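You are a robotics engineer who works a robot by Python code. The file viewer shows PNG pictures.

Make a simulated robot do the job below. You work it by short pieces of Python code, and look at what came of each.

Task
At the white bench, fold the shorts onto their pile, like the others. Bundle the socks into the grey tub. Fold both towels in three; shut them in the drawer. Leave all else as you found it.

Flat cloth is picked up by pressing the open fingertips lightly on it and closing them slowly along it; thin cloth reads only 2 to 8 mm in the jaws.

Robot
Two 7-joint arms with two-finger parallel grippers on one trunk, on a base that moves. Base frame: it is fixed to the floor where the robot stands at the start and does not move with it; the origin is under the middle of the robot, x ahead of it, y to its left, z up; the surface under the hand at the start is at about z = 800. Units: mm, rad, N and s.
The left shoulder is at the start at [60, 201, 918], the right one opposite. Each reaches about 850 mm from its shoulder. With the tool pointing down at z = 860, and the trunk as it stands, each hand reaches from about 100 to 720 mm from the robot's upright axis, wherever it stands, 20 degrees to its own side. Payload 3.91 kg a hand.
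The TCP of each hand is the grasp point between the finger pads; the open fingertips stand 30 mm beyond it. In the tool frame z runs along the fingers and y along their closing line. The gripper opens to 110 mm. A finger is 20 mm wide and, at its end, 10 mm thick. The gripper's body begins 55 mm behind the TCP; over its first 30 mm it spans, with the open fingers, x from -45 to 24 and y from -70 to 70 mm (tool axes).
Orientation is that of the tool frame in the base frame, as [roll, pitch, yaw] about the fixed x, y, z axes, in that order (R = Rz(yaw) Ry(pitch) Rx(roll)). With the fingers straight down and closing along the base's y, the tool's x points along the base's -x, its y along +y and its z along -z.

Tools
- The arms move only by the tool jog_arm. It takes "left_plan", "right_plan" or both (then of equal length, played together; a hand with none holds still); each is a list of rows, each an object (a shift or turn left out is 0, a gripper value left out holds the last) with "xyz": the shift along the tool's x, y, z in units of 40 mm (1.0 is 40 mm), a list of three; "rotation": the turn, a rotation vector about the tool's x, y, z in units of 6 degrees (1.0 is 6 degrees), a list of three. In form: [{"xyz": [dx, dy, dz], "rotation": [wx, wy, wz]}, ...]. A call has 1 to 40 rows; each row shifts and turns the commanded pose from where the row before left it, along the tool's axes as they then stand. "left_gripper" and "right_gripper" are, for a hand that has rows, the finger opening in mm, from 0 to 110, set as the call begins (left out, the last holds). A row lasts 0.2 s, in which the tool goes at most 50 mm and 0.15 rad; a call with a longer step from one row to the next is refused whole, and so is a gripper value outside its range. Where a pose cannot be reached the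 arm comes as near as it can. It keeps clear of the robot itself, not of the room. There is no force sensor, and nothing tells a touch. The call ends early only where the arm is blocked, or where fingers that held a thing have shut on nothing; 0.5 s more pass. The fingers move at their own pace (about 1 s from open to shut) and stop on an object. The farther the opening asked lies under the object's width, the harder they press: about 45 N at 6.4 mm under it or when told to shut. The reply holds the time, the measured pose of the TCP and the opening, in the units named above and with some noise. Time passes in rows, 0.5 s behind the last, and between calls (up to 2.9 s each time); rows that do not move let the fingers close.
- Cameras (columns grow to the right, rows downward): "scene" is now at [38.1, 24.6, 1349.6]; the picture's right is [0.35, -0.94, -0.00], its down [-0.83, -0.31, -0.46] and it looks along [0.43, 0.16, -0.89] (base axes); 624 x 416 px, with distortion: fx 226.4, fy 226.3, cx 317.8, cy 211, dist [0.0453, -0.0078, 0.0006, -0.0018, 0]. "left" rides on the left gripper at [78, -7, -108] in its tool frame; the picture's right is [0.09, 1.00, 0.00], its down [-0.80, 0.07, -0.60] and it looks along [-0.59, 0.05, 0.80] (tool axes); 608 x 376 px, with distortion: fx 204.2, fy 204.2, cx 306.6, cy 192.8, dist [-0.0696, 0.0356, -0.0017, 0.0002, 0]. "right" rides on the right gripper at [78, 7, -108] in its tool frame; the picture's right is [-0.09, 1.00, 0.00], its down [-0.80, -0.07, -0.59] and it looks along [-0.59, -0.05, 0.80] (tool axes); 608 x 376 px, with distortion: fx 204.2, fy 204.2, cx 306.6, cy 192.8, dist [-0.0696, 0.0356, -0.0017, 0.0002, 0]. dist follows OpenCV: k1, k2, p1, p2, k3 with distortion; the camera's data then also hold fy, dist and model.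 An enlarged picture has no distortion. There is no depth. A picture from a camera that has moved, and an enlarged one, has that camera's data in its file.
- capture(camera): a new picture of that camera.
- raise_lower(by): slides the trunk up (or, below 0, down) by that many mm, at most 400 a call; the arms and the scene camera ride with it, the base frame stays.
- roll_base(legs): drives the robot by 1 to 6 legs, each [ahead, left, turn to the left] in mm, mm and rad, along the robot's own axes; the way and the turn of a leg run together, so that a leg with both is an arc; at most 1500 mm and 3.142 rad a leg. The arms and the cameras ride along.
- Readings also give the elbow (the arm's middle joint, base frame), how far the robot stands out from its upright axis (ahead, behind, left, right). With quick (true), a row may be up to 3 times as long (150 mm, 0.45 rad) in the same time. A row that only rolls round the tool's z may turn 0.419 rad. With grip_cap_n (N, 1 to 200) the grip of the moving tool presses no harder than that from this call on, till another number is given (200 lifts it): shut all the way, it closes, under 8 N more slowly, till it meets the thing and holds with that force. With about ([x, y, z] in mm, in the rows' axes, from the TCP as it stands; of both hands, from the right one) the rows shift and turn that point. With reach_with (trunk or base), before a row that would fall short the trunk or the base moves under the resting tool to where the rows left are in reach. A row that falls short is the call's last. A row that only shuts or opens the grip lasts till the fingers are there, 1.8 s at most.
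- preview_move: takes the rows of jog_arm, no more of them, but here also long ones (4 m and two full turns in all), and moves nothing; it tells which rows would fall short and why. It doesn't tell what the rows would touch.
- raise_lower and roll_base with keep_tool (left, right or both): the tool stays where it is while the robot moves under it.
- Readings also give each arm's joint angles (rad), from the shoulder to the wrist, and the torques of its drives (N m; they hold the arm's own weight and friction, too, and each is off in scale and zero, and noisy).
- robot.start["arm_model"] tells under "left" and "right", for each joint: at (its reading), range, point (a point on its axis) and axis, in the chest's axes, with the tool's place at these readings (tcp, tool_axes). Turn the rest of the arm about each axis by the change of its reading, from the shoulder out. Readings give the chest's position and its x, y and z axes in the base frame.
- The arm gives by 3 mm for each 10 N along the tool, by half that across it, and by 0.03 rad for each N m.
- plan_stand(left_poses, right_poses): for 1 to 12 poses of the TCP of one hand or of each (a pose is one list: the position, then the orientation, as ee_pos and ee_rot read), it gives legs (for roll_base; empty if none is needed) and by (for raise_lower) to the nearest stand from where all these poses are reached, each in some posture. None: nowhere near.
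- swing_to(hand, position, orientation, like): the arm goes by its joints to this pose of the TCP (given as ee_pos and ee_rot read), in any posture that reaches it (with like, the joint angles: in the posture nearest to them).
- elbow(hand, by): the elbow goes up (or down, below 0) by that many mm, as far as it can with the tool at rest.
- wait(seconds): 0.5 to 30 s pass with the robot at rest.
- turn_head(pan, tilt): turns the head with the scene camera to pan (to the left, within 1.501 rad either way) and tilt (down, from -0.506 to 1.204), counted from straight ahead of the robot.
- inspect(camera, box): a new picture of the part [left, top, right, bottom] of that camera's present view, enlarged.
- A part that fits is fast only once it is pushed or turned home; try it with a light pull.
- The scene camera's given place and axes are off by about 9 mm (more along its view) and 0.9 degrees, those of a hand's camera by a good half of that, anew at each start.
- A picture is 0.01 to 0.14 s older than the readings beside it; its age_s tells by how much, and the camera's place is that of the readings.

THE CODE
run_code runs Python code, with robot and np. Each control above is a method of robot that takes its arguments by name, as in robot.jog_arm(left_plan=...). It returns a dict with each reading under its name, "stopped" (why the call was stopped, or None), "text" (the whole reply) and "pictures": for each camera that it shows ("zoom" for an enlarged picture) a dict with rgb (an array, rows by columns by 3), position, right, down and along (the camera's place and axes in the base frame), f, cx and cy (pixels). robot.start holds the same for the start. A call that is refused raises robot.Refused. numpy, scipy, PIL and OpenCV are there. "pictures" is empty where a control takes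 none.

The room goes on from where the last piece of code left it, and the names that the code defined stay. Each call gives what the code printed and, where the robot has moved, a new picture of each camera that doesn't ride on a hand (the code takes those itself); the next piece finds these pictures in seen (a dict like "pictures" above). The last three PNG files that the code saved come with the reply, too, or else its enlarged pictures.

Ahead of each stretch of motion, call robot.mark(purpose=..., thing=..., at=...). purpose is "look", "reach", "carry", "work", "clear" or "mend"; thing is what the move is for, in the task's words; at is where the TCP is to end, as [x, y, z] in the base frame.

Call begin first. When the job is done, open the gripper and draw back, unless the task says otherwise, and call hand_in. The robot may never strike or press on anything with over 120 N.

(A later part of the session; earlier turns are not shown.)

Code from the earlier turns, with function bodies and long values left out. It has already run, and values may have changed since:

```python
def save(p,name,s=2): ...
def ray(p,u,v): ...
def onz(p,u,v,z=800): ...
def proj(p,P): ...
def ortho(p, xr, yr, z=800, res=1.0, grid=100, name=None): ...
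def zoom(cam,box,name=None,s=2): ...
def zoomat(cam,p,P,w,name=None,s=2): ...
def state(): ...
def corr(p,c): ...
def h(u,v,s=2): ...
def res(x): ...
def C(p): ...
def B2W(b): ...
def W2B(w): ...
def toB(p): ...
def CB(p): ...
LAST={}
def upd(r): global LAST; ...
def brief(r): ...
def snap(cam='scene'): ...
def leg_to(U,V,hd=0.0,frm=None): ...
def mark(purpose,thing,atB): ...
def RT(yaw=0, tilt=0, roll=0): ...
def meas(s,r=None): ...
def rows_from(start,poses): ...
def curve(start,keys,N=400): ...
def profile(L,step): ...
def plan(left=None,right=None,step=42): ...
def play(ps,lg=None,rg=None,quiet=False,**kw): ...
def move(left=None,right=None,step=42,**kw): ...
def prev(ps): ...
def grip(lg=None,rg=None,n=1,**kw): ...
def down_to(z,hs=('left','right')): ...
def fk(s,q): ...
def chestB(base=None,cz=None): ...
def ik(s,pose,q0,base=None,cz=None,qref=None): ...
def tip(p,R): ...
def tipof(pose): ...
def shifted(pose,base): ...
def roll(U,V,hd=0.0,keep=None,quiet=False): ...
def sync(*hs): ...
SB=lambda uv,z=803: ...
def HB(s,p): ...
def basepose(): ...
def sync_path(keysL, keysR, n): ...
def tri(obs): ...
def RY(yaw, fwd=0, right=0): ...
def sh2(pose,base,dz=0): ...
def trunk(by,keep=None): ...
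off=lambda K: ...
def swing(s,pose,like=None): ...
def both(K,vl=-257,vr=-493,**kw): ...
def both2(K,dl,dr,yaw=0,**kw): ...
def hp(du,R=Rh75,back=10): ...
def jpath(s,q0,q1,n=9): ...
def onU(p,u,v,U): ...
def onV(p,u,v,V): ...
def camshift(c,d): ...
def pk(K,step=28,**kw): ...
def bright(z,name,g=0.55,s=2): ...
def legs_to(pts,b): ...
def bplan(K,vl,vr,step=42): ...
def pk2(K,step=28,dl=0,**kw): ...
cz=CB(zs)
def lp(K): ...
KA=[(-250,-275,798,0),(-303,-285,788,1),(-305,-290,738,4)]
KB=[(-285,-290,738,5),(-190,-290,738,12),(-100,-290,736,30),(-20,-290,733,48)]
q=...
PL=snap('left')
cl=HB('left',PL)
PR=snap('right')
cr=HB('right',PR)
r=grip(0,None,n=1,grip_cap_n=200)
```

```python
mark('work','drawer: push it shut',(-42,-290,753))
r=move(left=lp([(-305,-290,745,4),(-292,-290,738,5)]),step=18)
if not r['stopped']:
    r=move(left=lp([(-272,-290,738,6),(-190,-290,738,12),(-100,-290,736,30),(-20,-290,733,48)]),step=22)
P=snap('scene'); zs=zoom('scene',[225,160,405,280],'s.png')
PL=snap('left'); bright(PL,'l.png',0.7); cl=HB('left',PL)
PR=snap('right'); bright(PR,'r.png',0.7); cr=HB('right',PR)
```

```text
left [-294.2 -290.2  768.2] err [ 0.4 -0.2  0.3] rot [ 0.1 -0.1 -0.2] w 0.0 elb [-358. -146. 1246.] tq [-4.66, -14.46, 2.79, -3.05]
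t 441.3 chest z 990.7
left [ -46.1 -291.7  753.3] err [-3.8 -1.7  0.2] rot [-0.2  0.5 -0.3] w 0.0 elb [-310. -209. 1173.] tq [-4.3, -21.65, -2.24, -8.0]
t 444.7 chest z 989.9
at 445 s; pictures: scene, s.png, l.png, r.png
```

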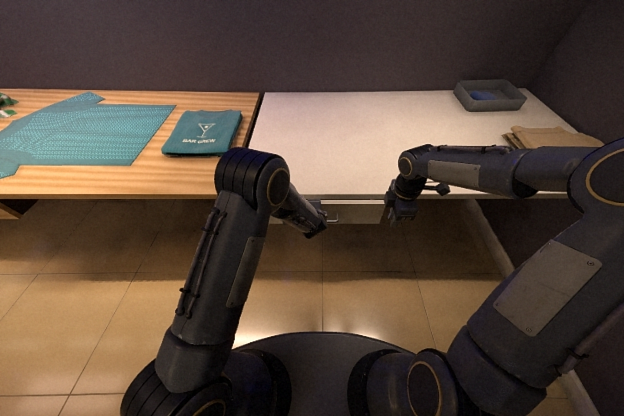

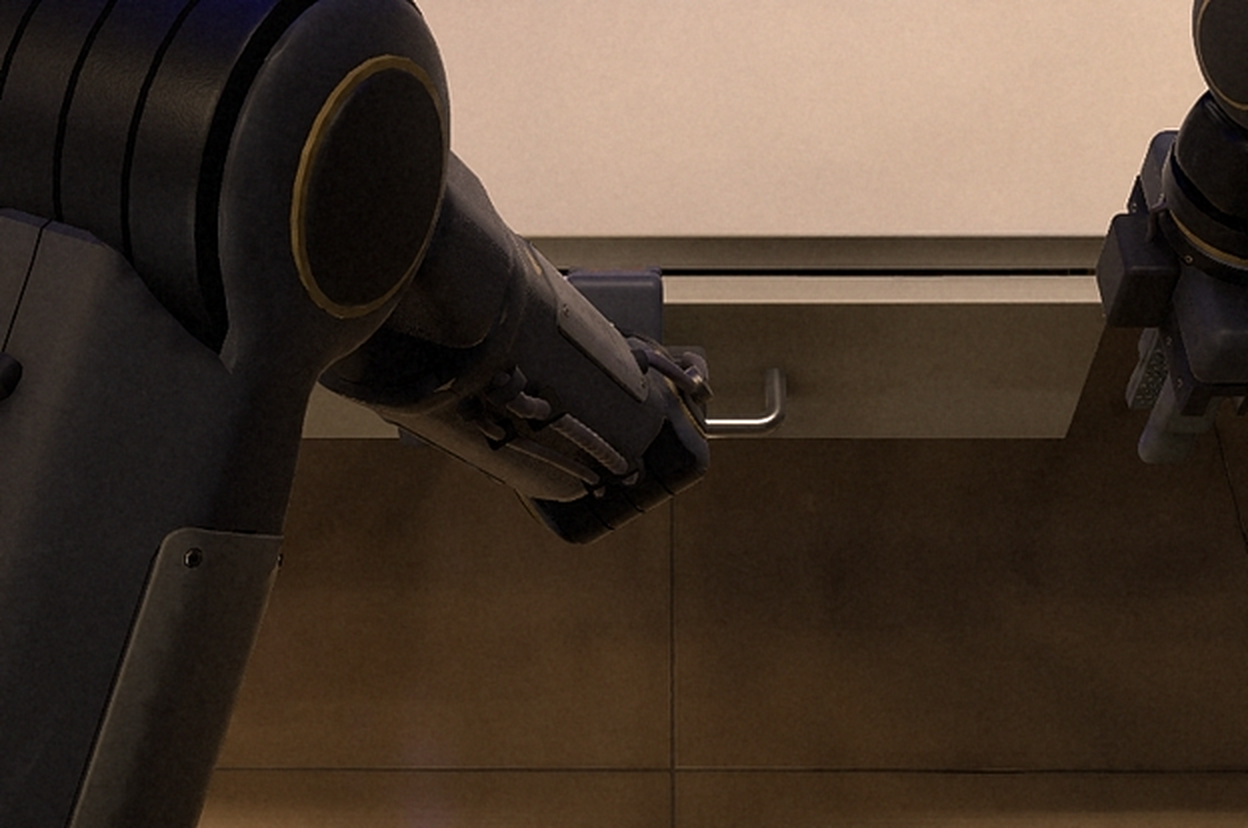

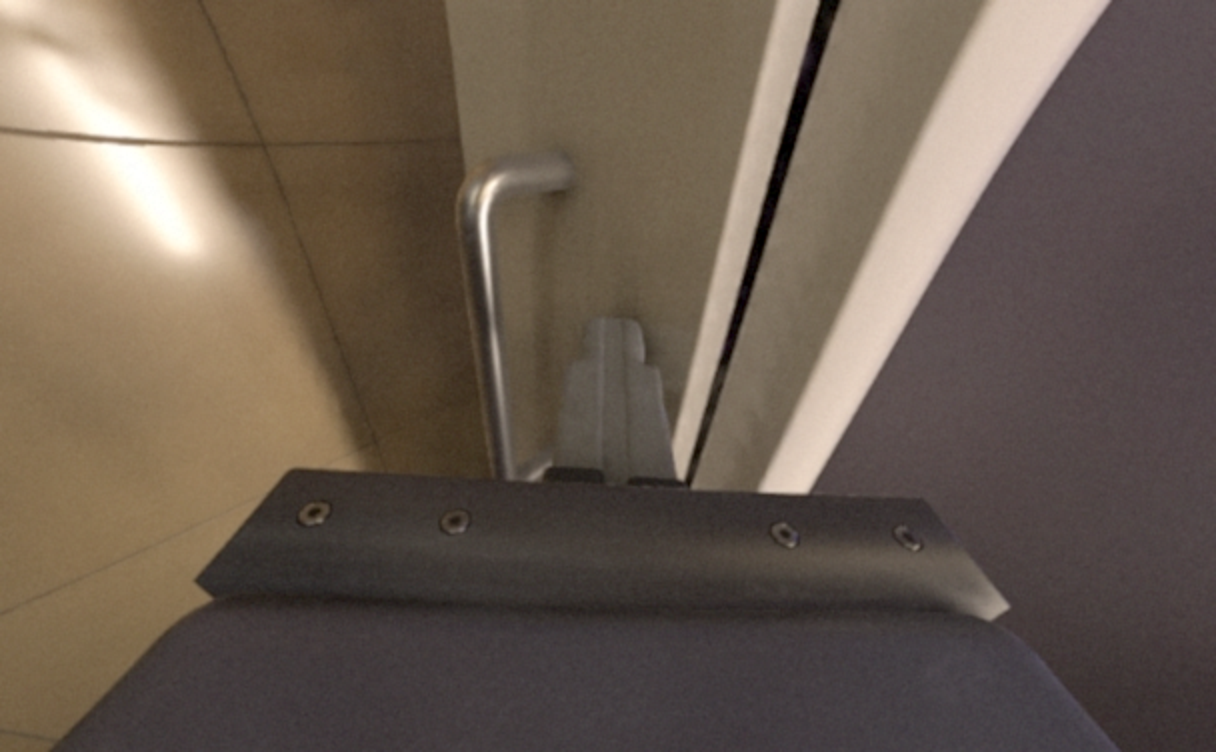

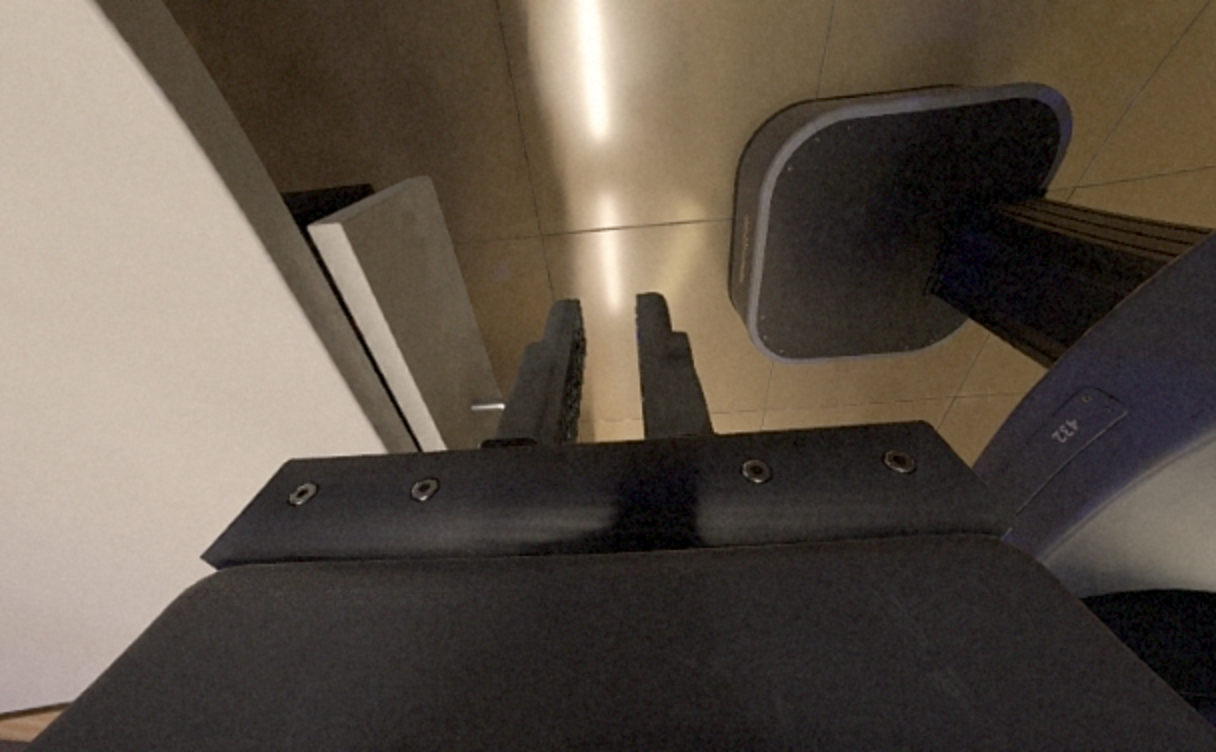

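```python
print('front now',onz(cr,*h(340,222),764).round(1),onz(cr,*h(445,447),764).round(1))
mark('work','drawer: push it shut',(-16,-290,752))
r=move(left=lp([(0,-290,732,50),(6,-290,732,50)]),step=8)
PR=snap('right'); cr=HB('right',PR); z2=zoom('right',[110,60,290,240],'r.png'); bright(z2,'r.png',0.7); c2=HB('right',z2)
PL=snap('left'); bright(PL,'l.png',0.7); cl=HB('left',PL)
```

```text
front now [ -18.9 -562.2  764. ] [ -18.  -394.9  764. ]
left [ -21.  -292.   752.2] err [-4.  -2.   0.9] rot [-0.1  0.2 -0.1] w 0.0 elb [-302. -209. 1160.] tq [-4.42, -22.23, -2.26, -8.7]
t 446.2 chest z 989.9
at 446 s; pictures: scene, r.png, l.png
```

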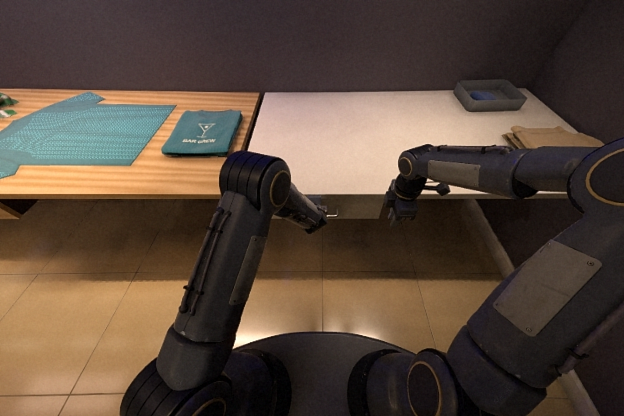

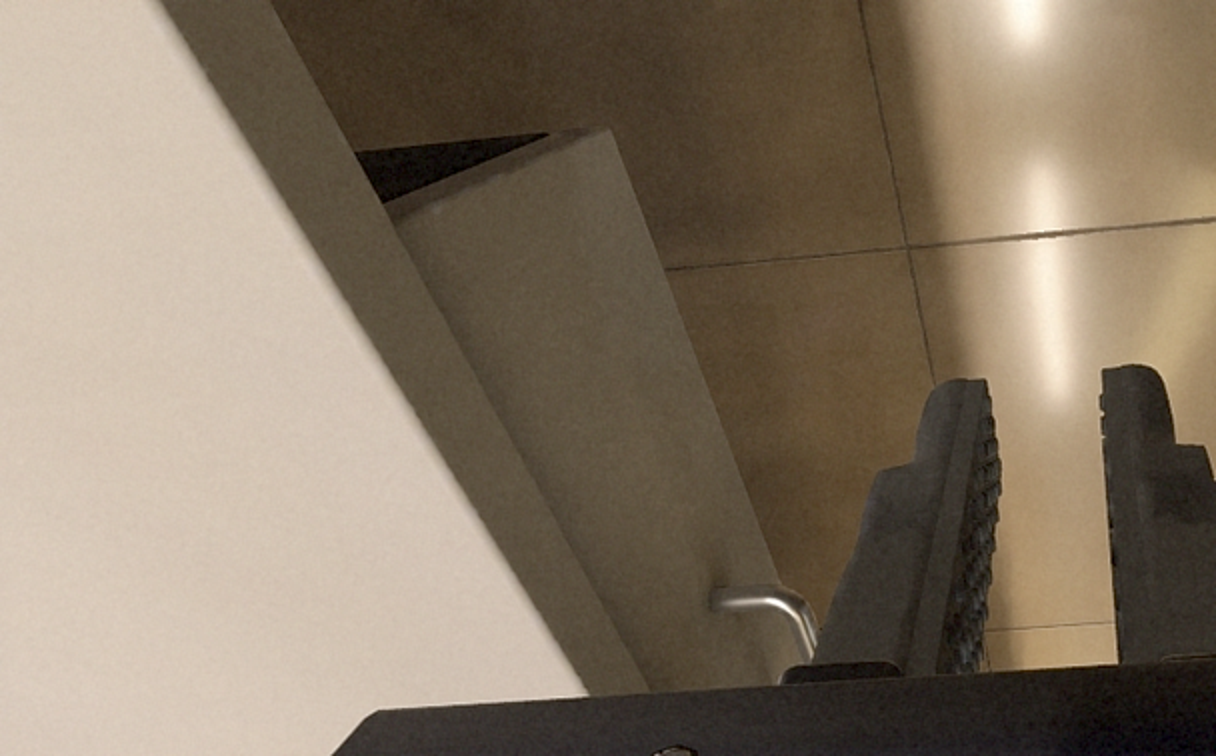

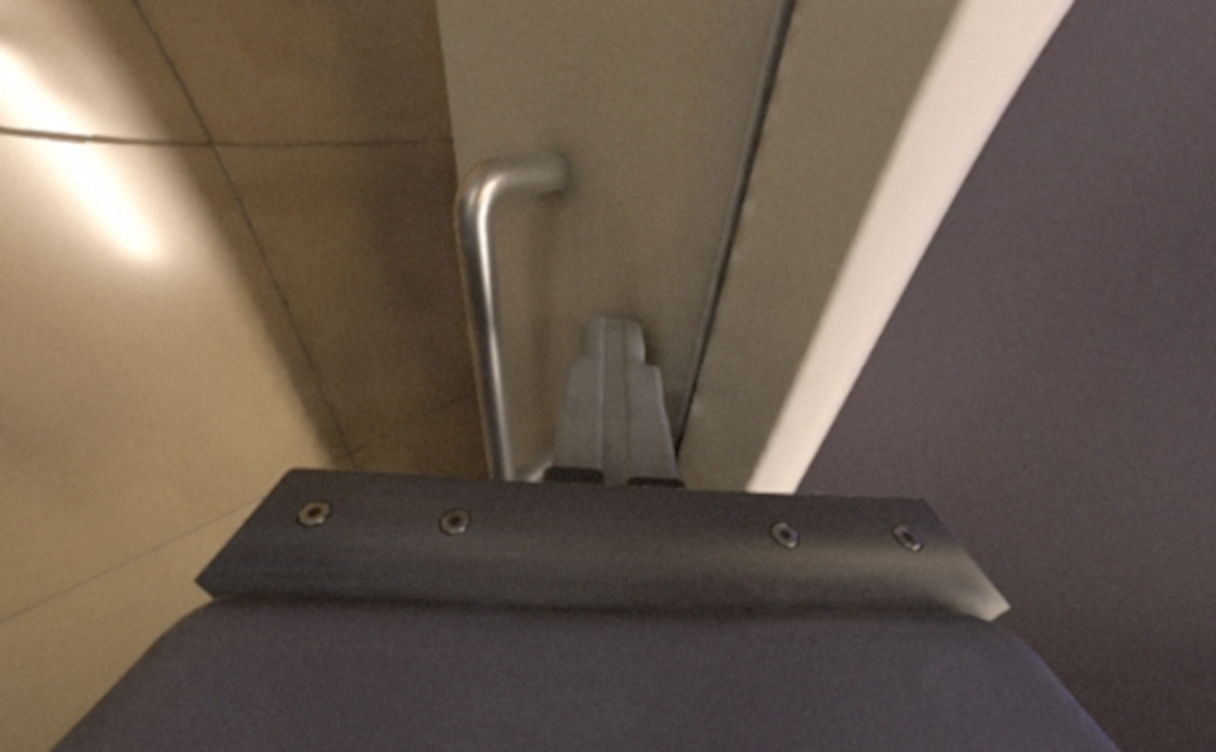

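```python
r=move(left=lp([(12,-290,732,50)]),step=4)
z2=zoom('right',[110,60,290,240],'r.png'); bright(z2,'r.png',0.7)
```

```text
left [ -19.7 -292.   752.3] err [-8.7 -2.   1. ] rot [-0.1  0.6 -0.1] w 0.0 elb [-302. -209. 1160.] tq [-4.6, -23.08, -4.06, -13.15]
t 446.8 chest z 990.0
at 447 s; pictures: scene, r.png
```

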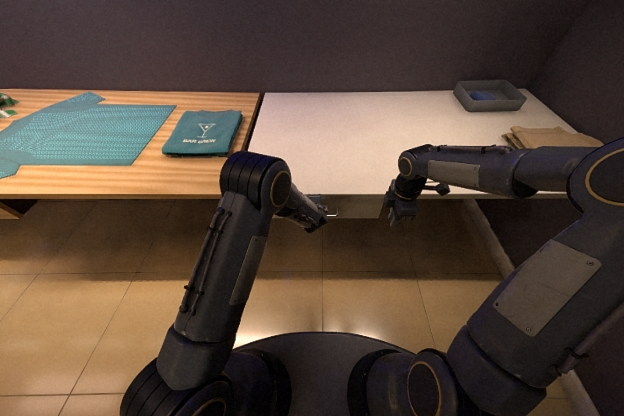

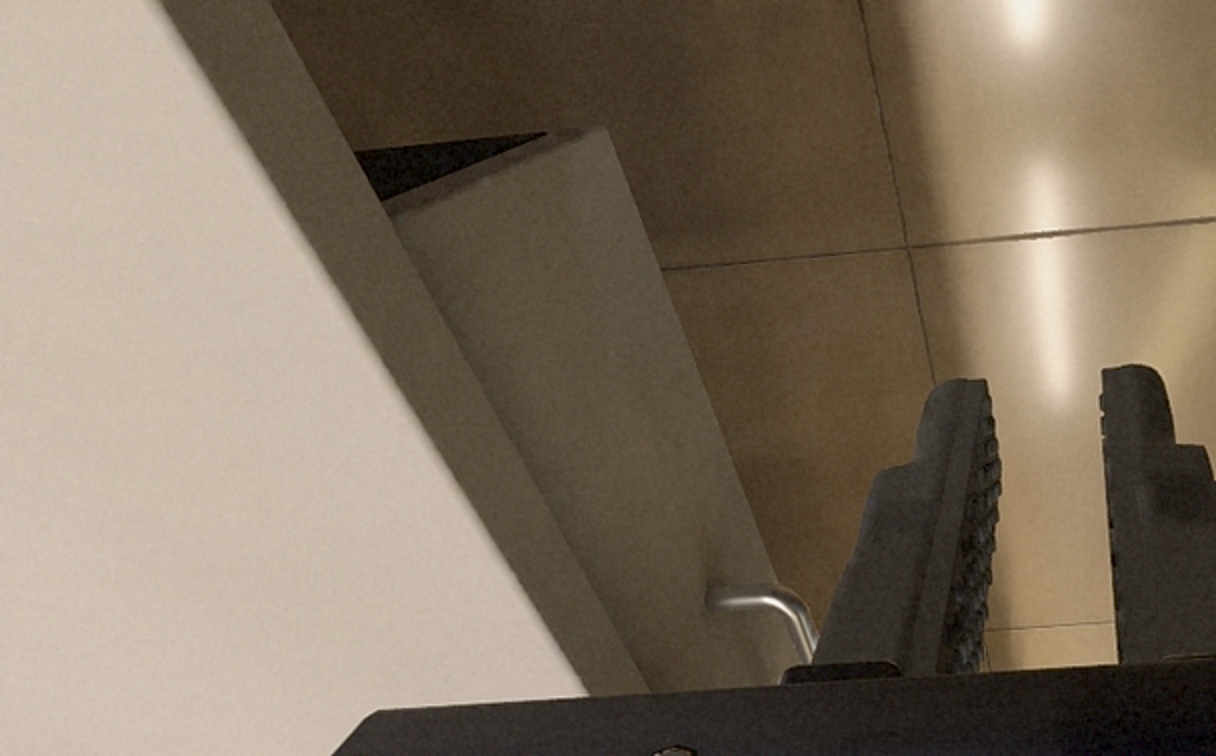

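```python
mark('clear','drawer',(-155,-130,885))
r=move(left=lp([(-25,-290,742,49),(-70,-280,770,42)]),step=30)
ps=plan(left=lp([(-120,-220,815,22),(-150,-130,855,4)]),step=36); prev(ps)
r=play(ps,lg=80)
r=grip(None,80,n=1)
P=snap('scene'); save(P,'s.png')
z2=zoom('right',[110,60,290,240],'r.png'); bright(z2,'r.png',0.7)
zs=zoom('scene',[225,160,405,280],'d.png'); cz=CB(zs)
```

```text
left [ -90.3 -280.7  792.6] err [-0.2 -0.7  0.3] rot [-0.1  0.  -0.2] w 0.0 elb [-349. -201. 1223.] tq [-5.15, -18.51, 0.9, -4.73]
t 448.5 chest z 990.8
every row is in reach
left [-152.4 -130.2  885.7] err [-0.3 -0.2  0.8] rot [-0.   0.   0.1] w 79.6 elb [-400.  -12. 1263.] tq [-4.91, -16.05, 4.58, -6.1]
t 450.8 chest z 990.7
right [-160.9 -535.5  880.3] err [-0.1  0.1  1.5] rot [-0.1  0.1  0. ] w 80.2 elb [-406. -641. 1252.] tq [-3.85, -11.01, 4.31, -5.83]
t 451.8 chest z 990.7
at 452 s; pictures: scene, s.png, r.png, d.png
```

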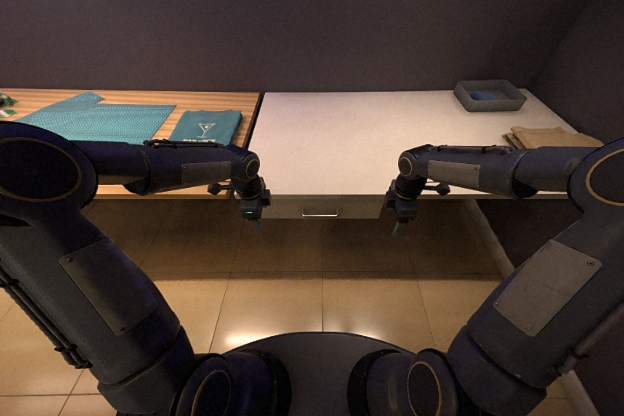

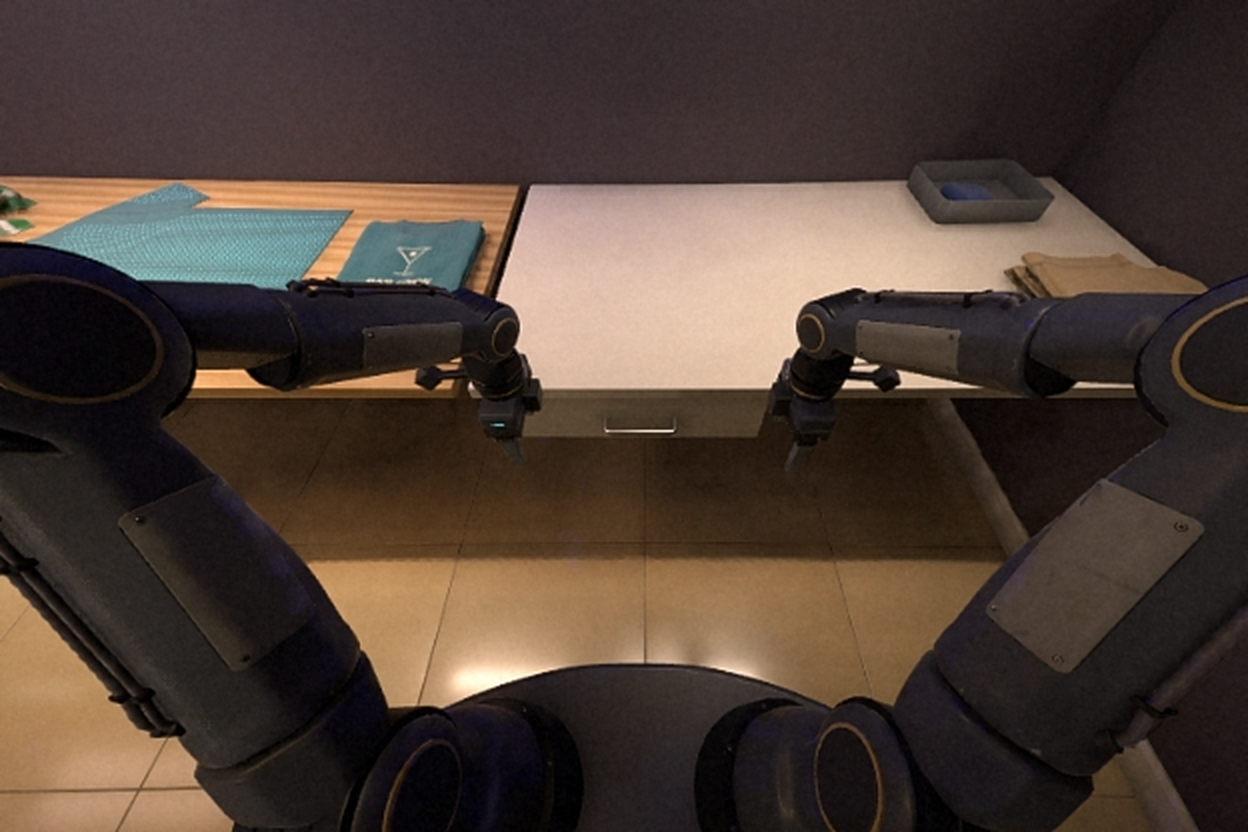

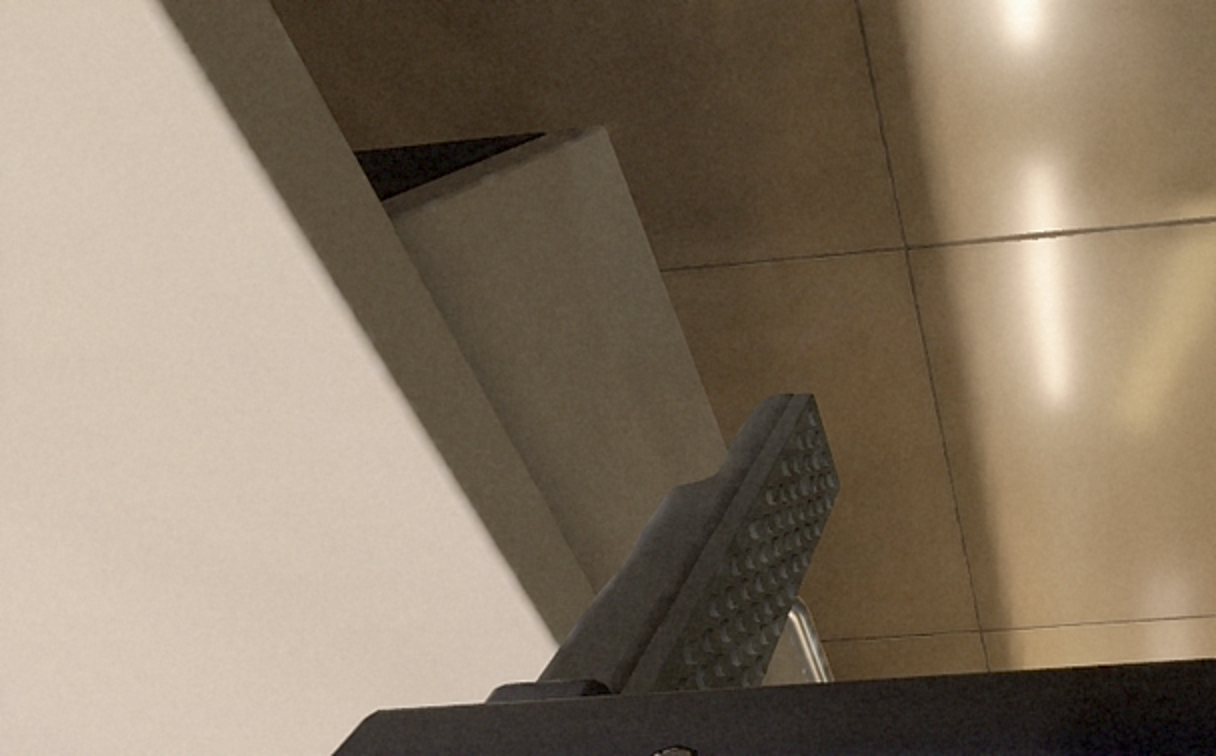

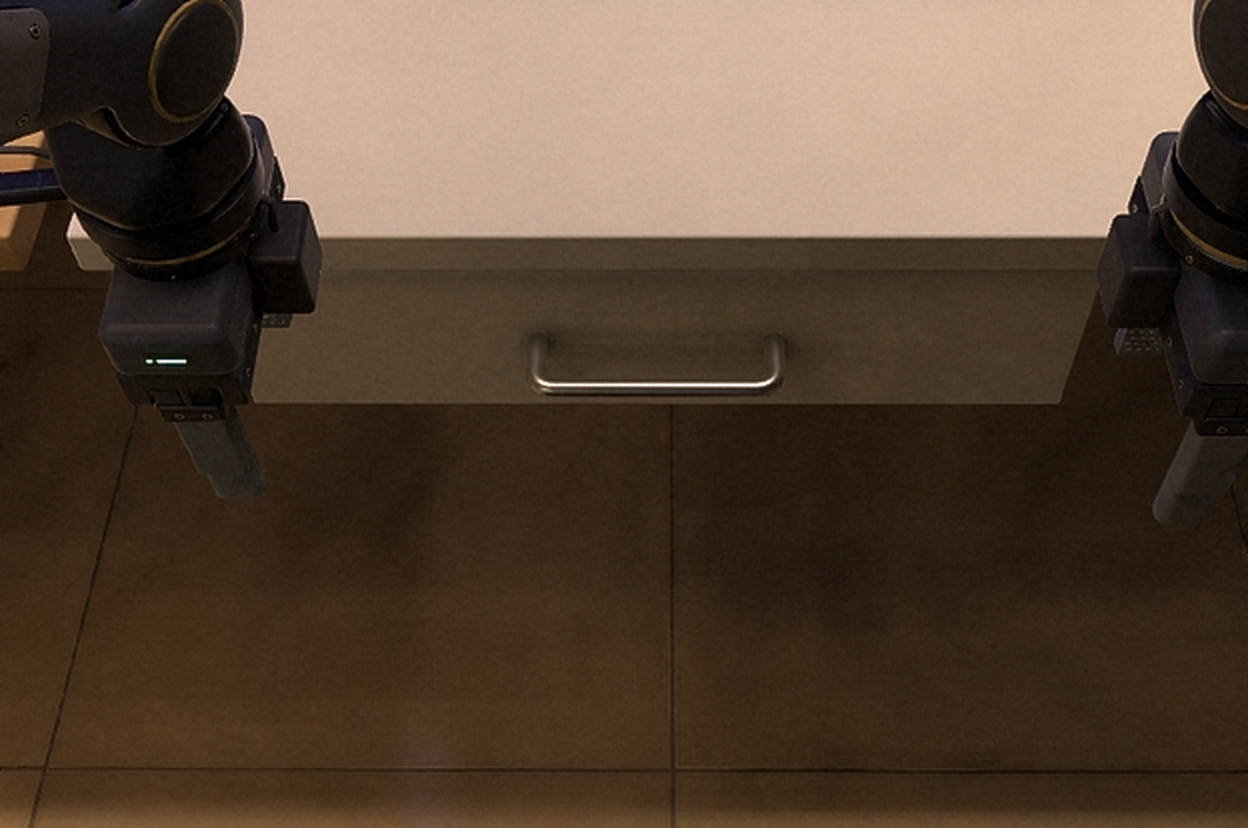

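```python
print('handle',onz(cz,*h(660,388),699).round(0))
z1=zoom('scene',[440,65,545,135],'t.png'); bright(z1,'t.png',0.7)
z2=zoom('scene',[490,105,620,192],'p.png'); bright(z2,'p.png',0.75)
z3=zoom('scene',[0,75,260,200],'w.png')
```

```text
handle [ -26. -313.  699.]
at 452 s; pictures: t.png, p.png, w.png
```

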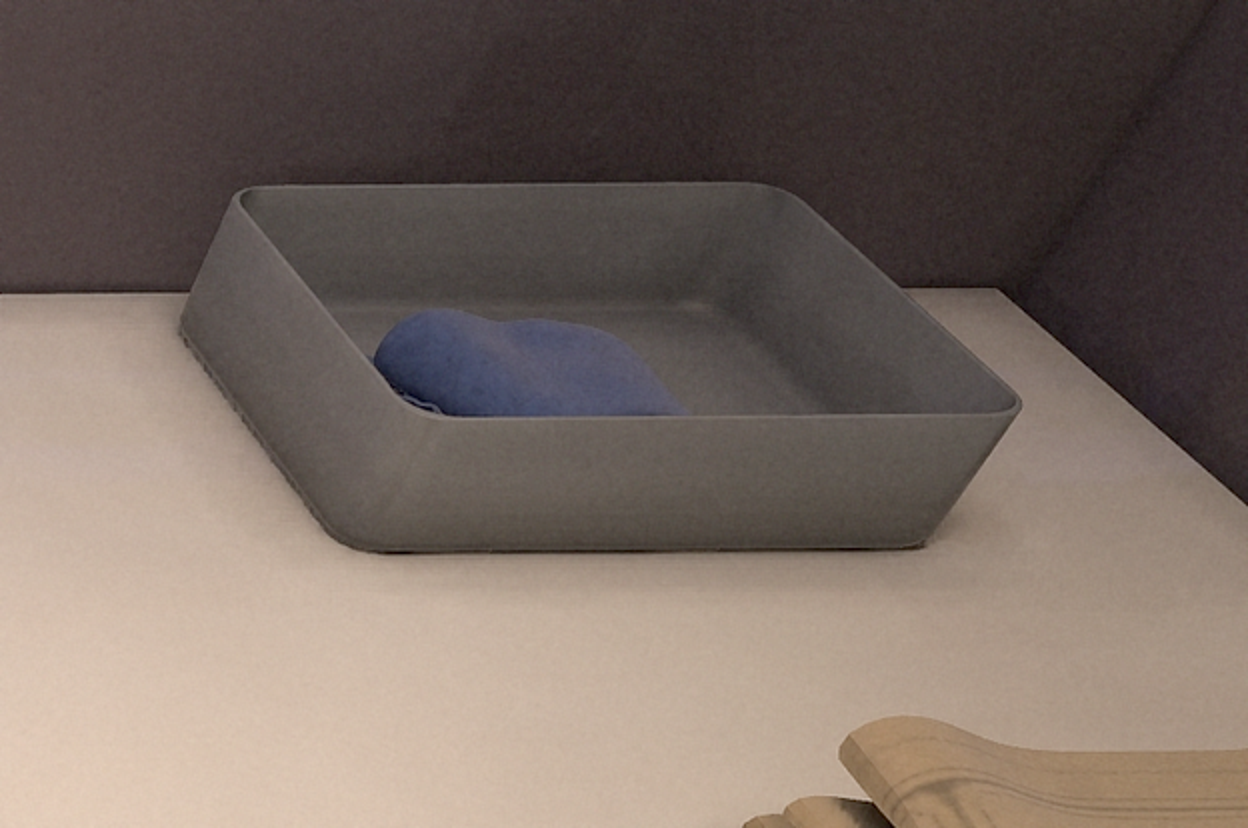

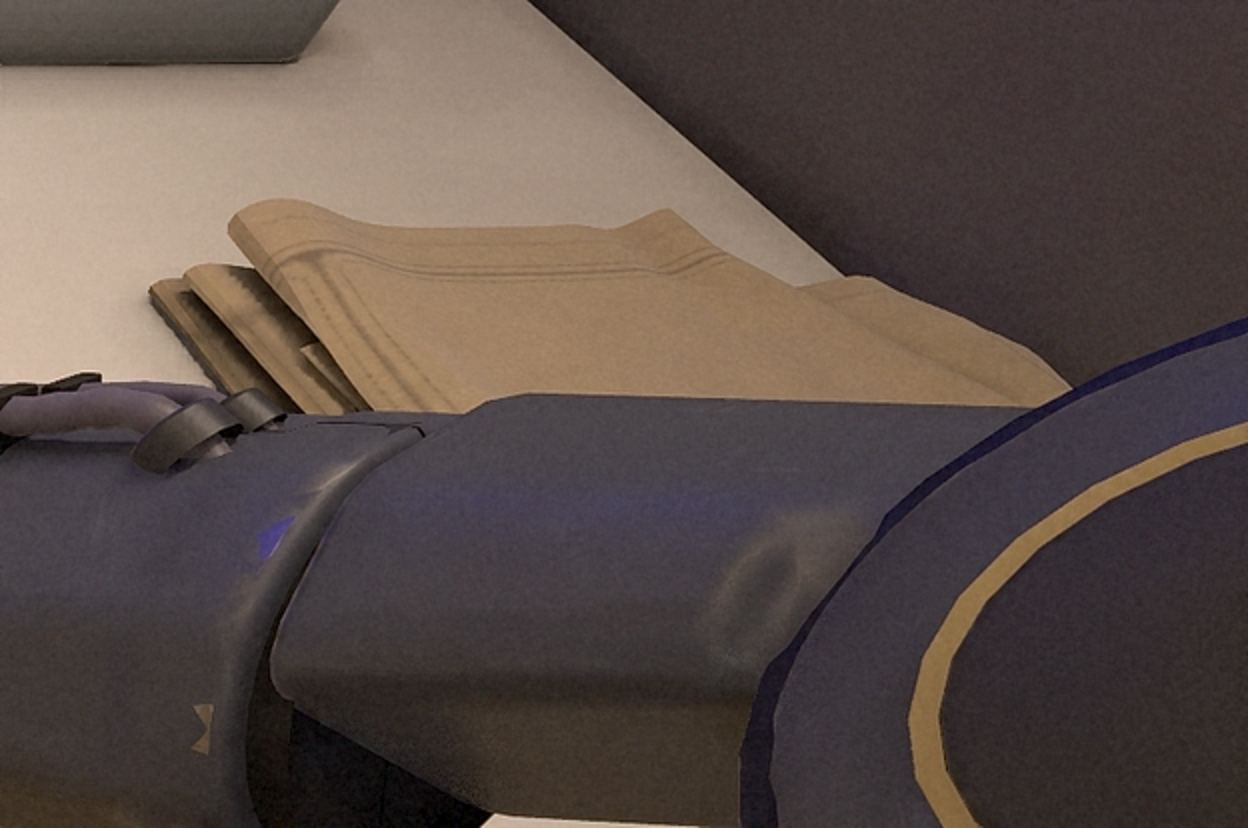

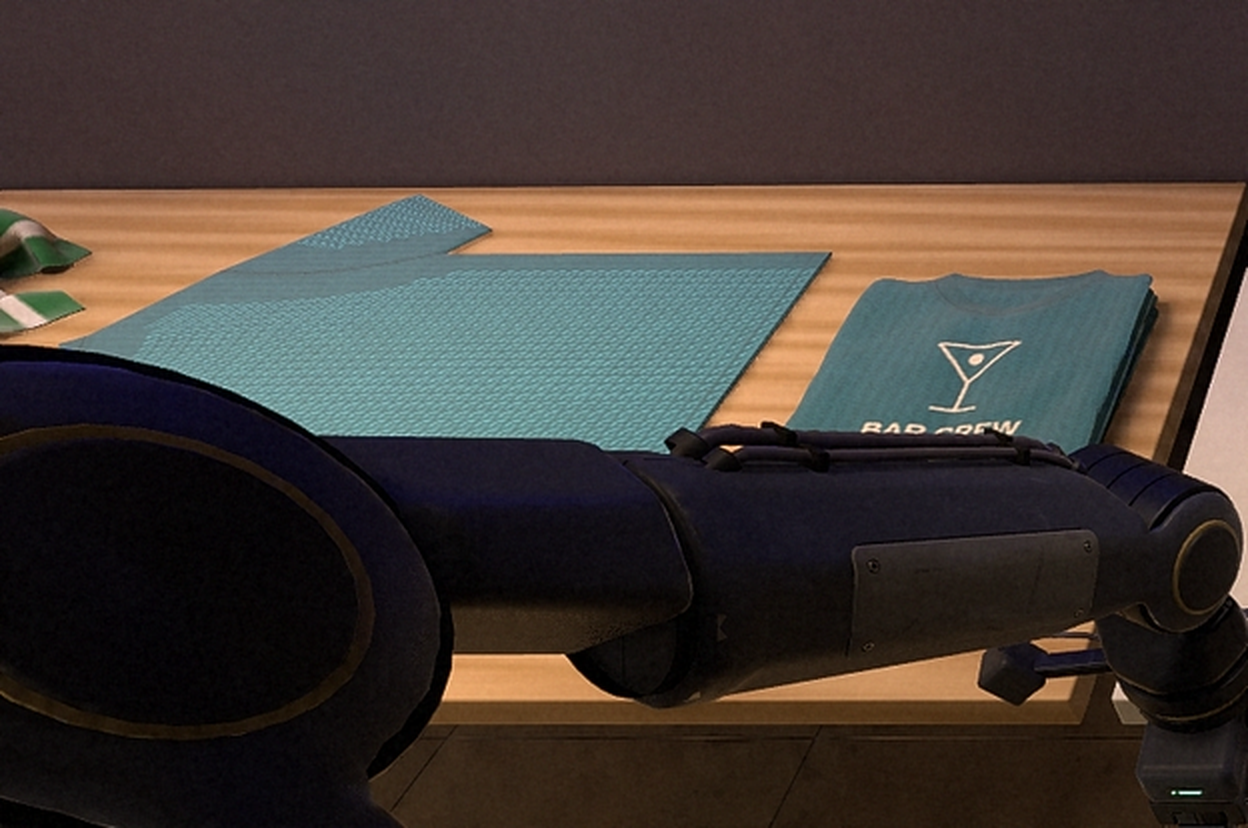

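Request:
hand_in()

```text
Handed in.
```

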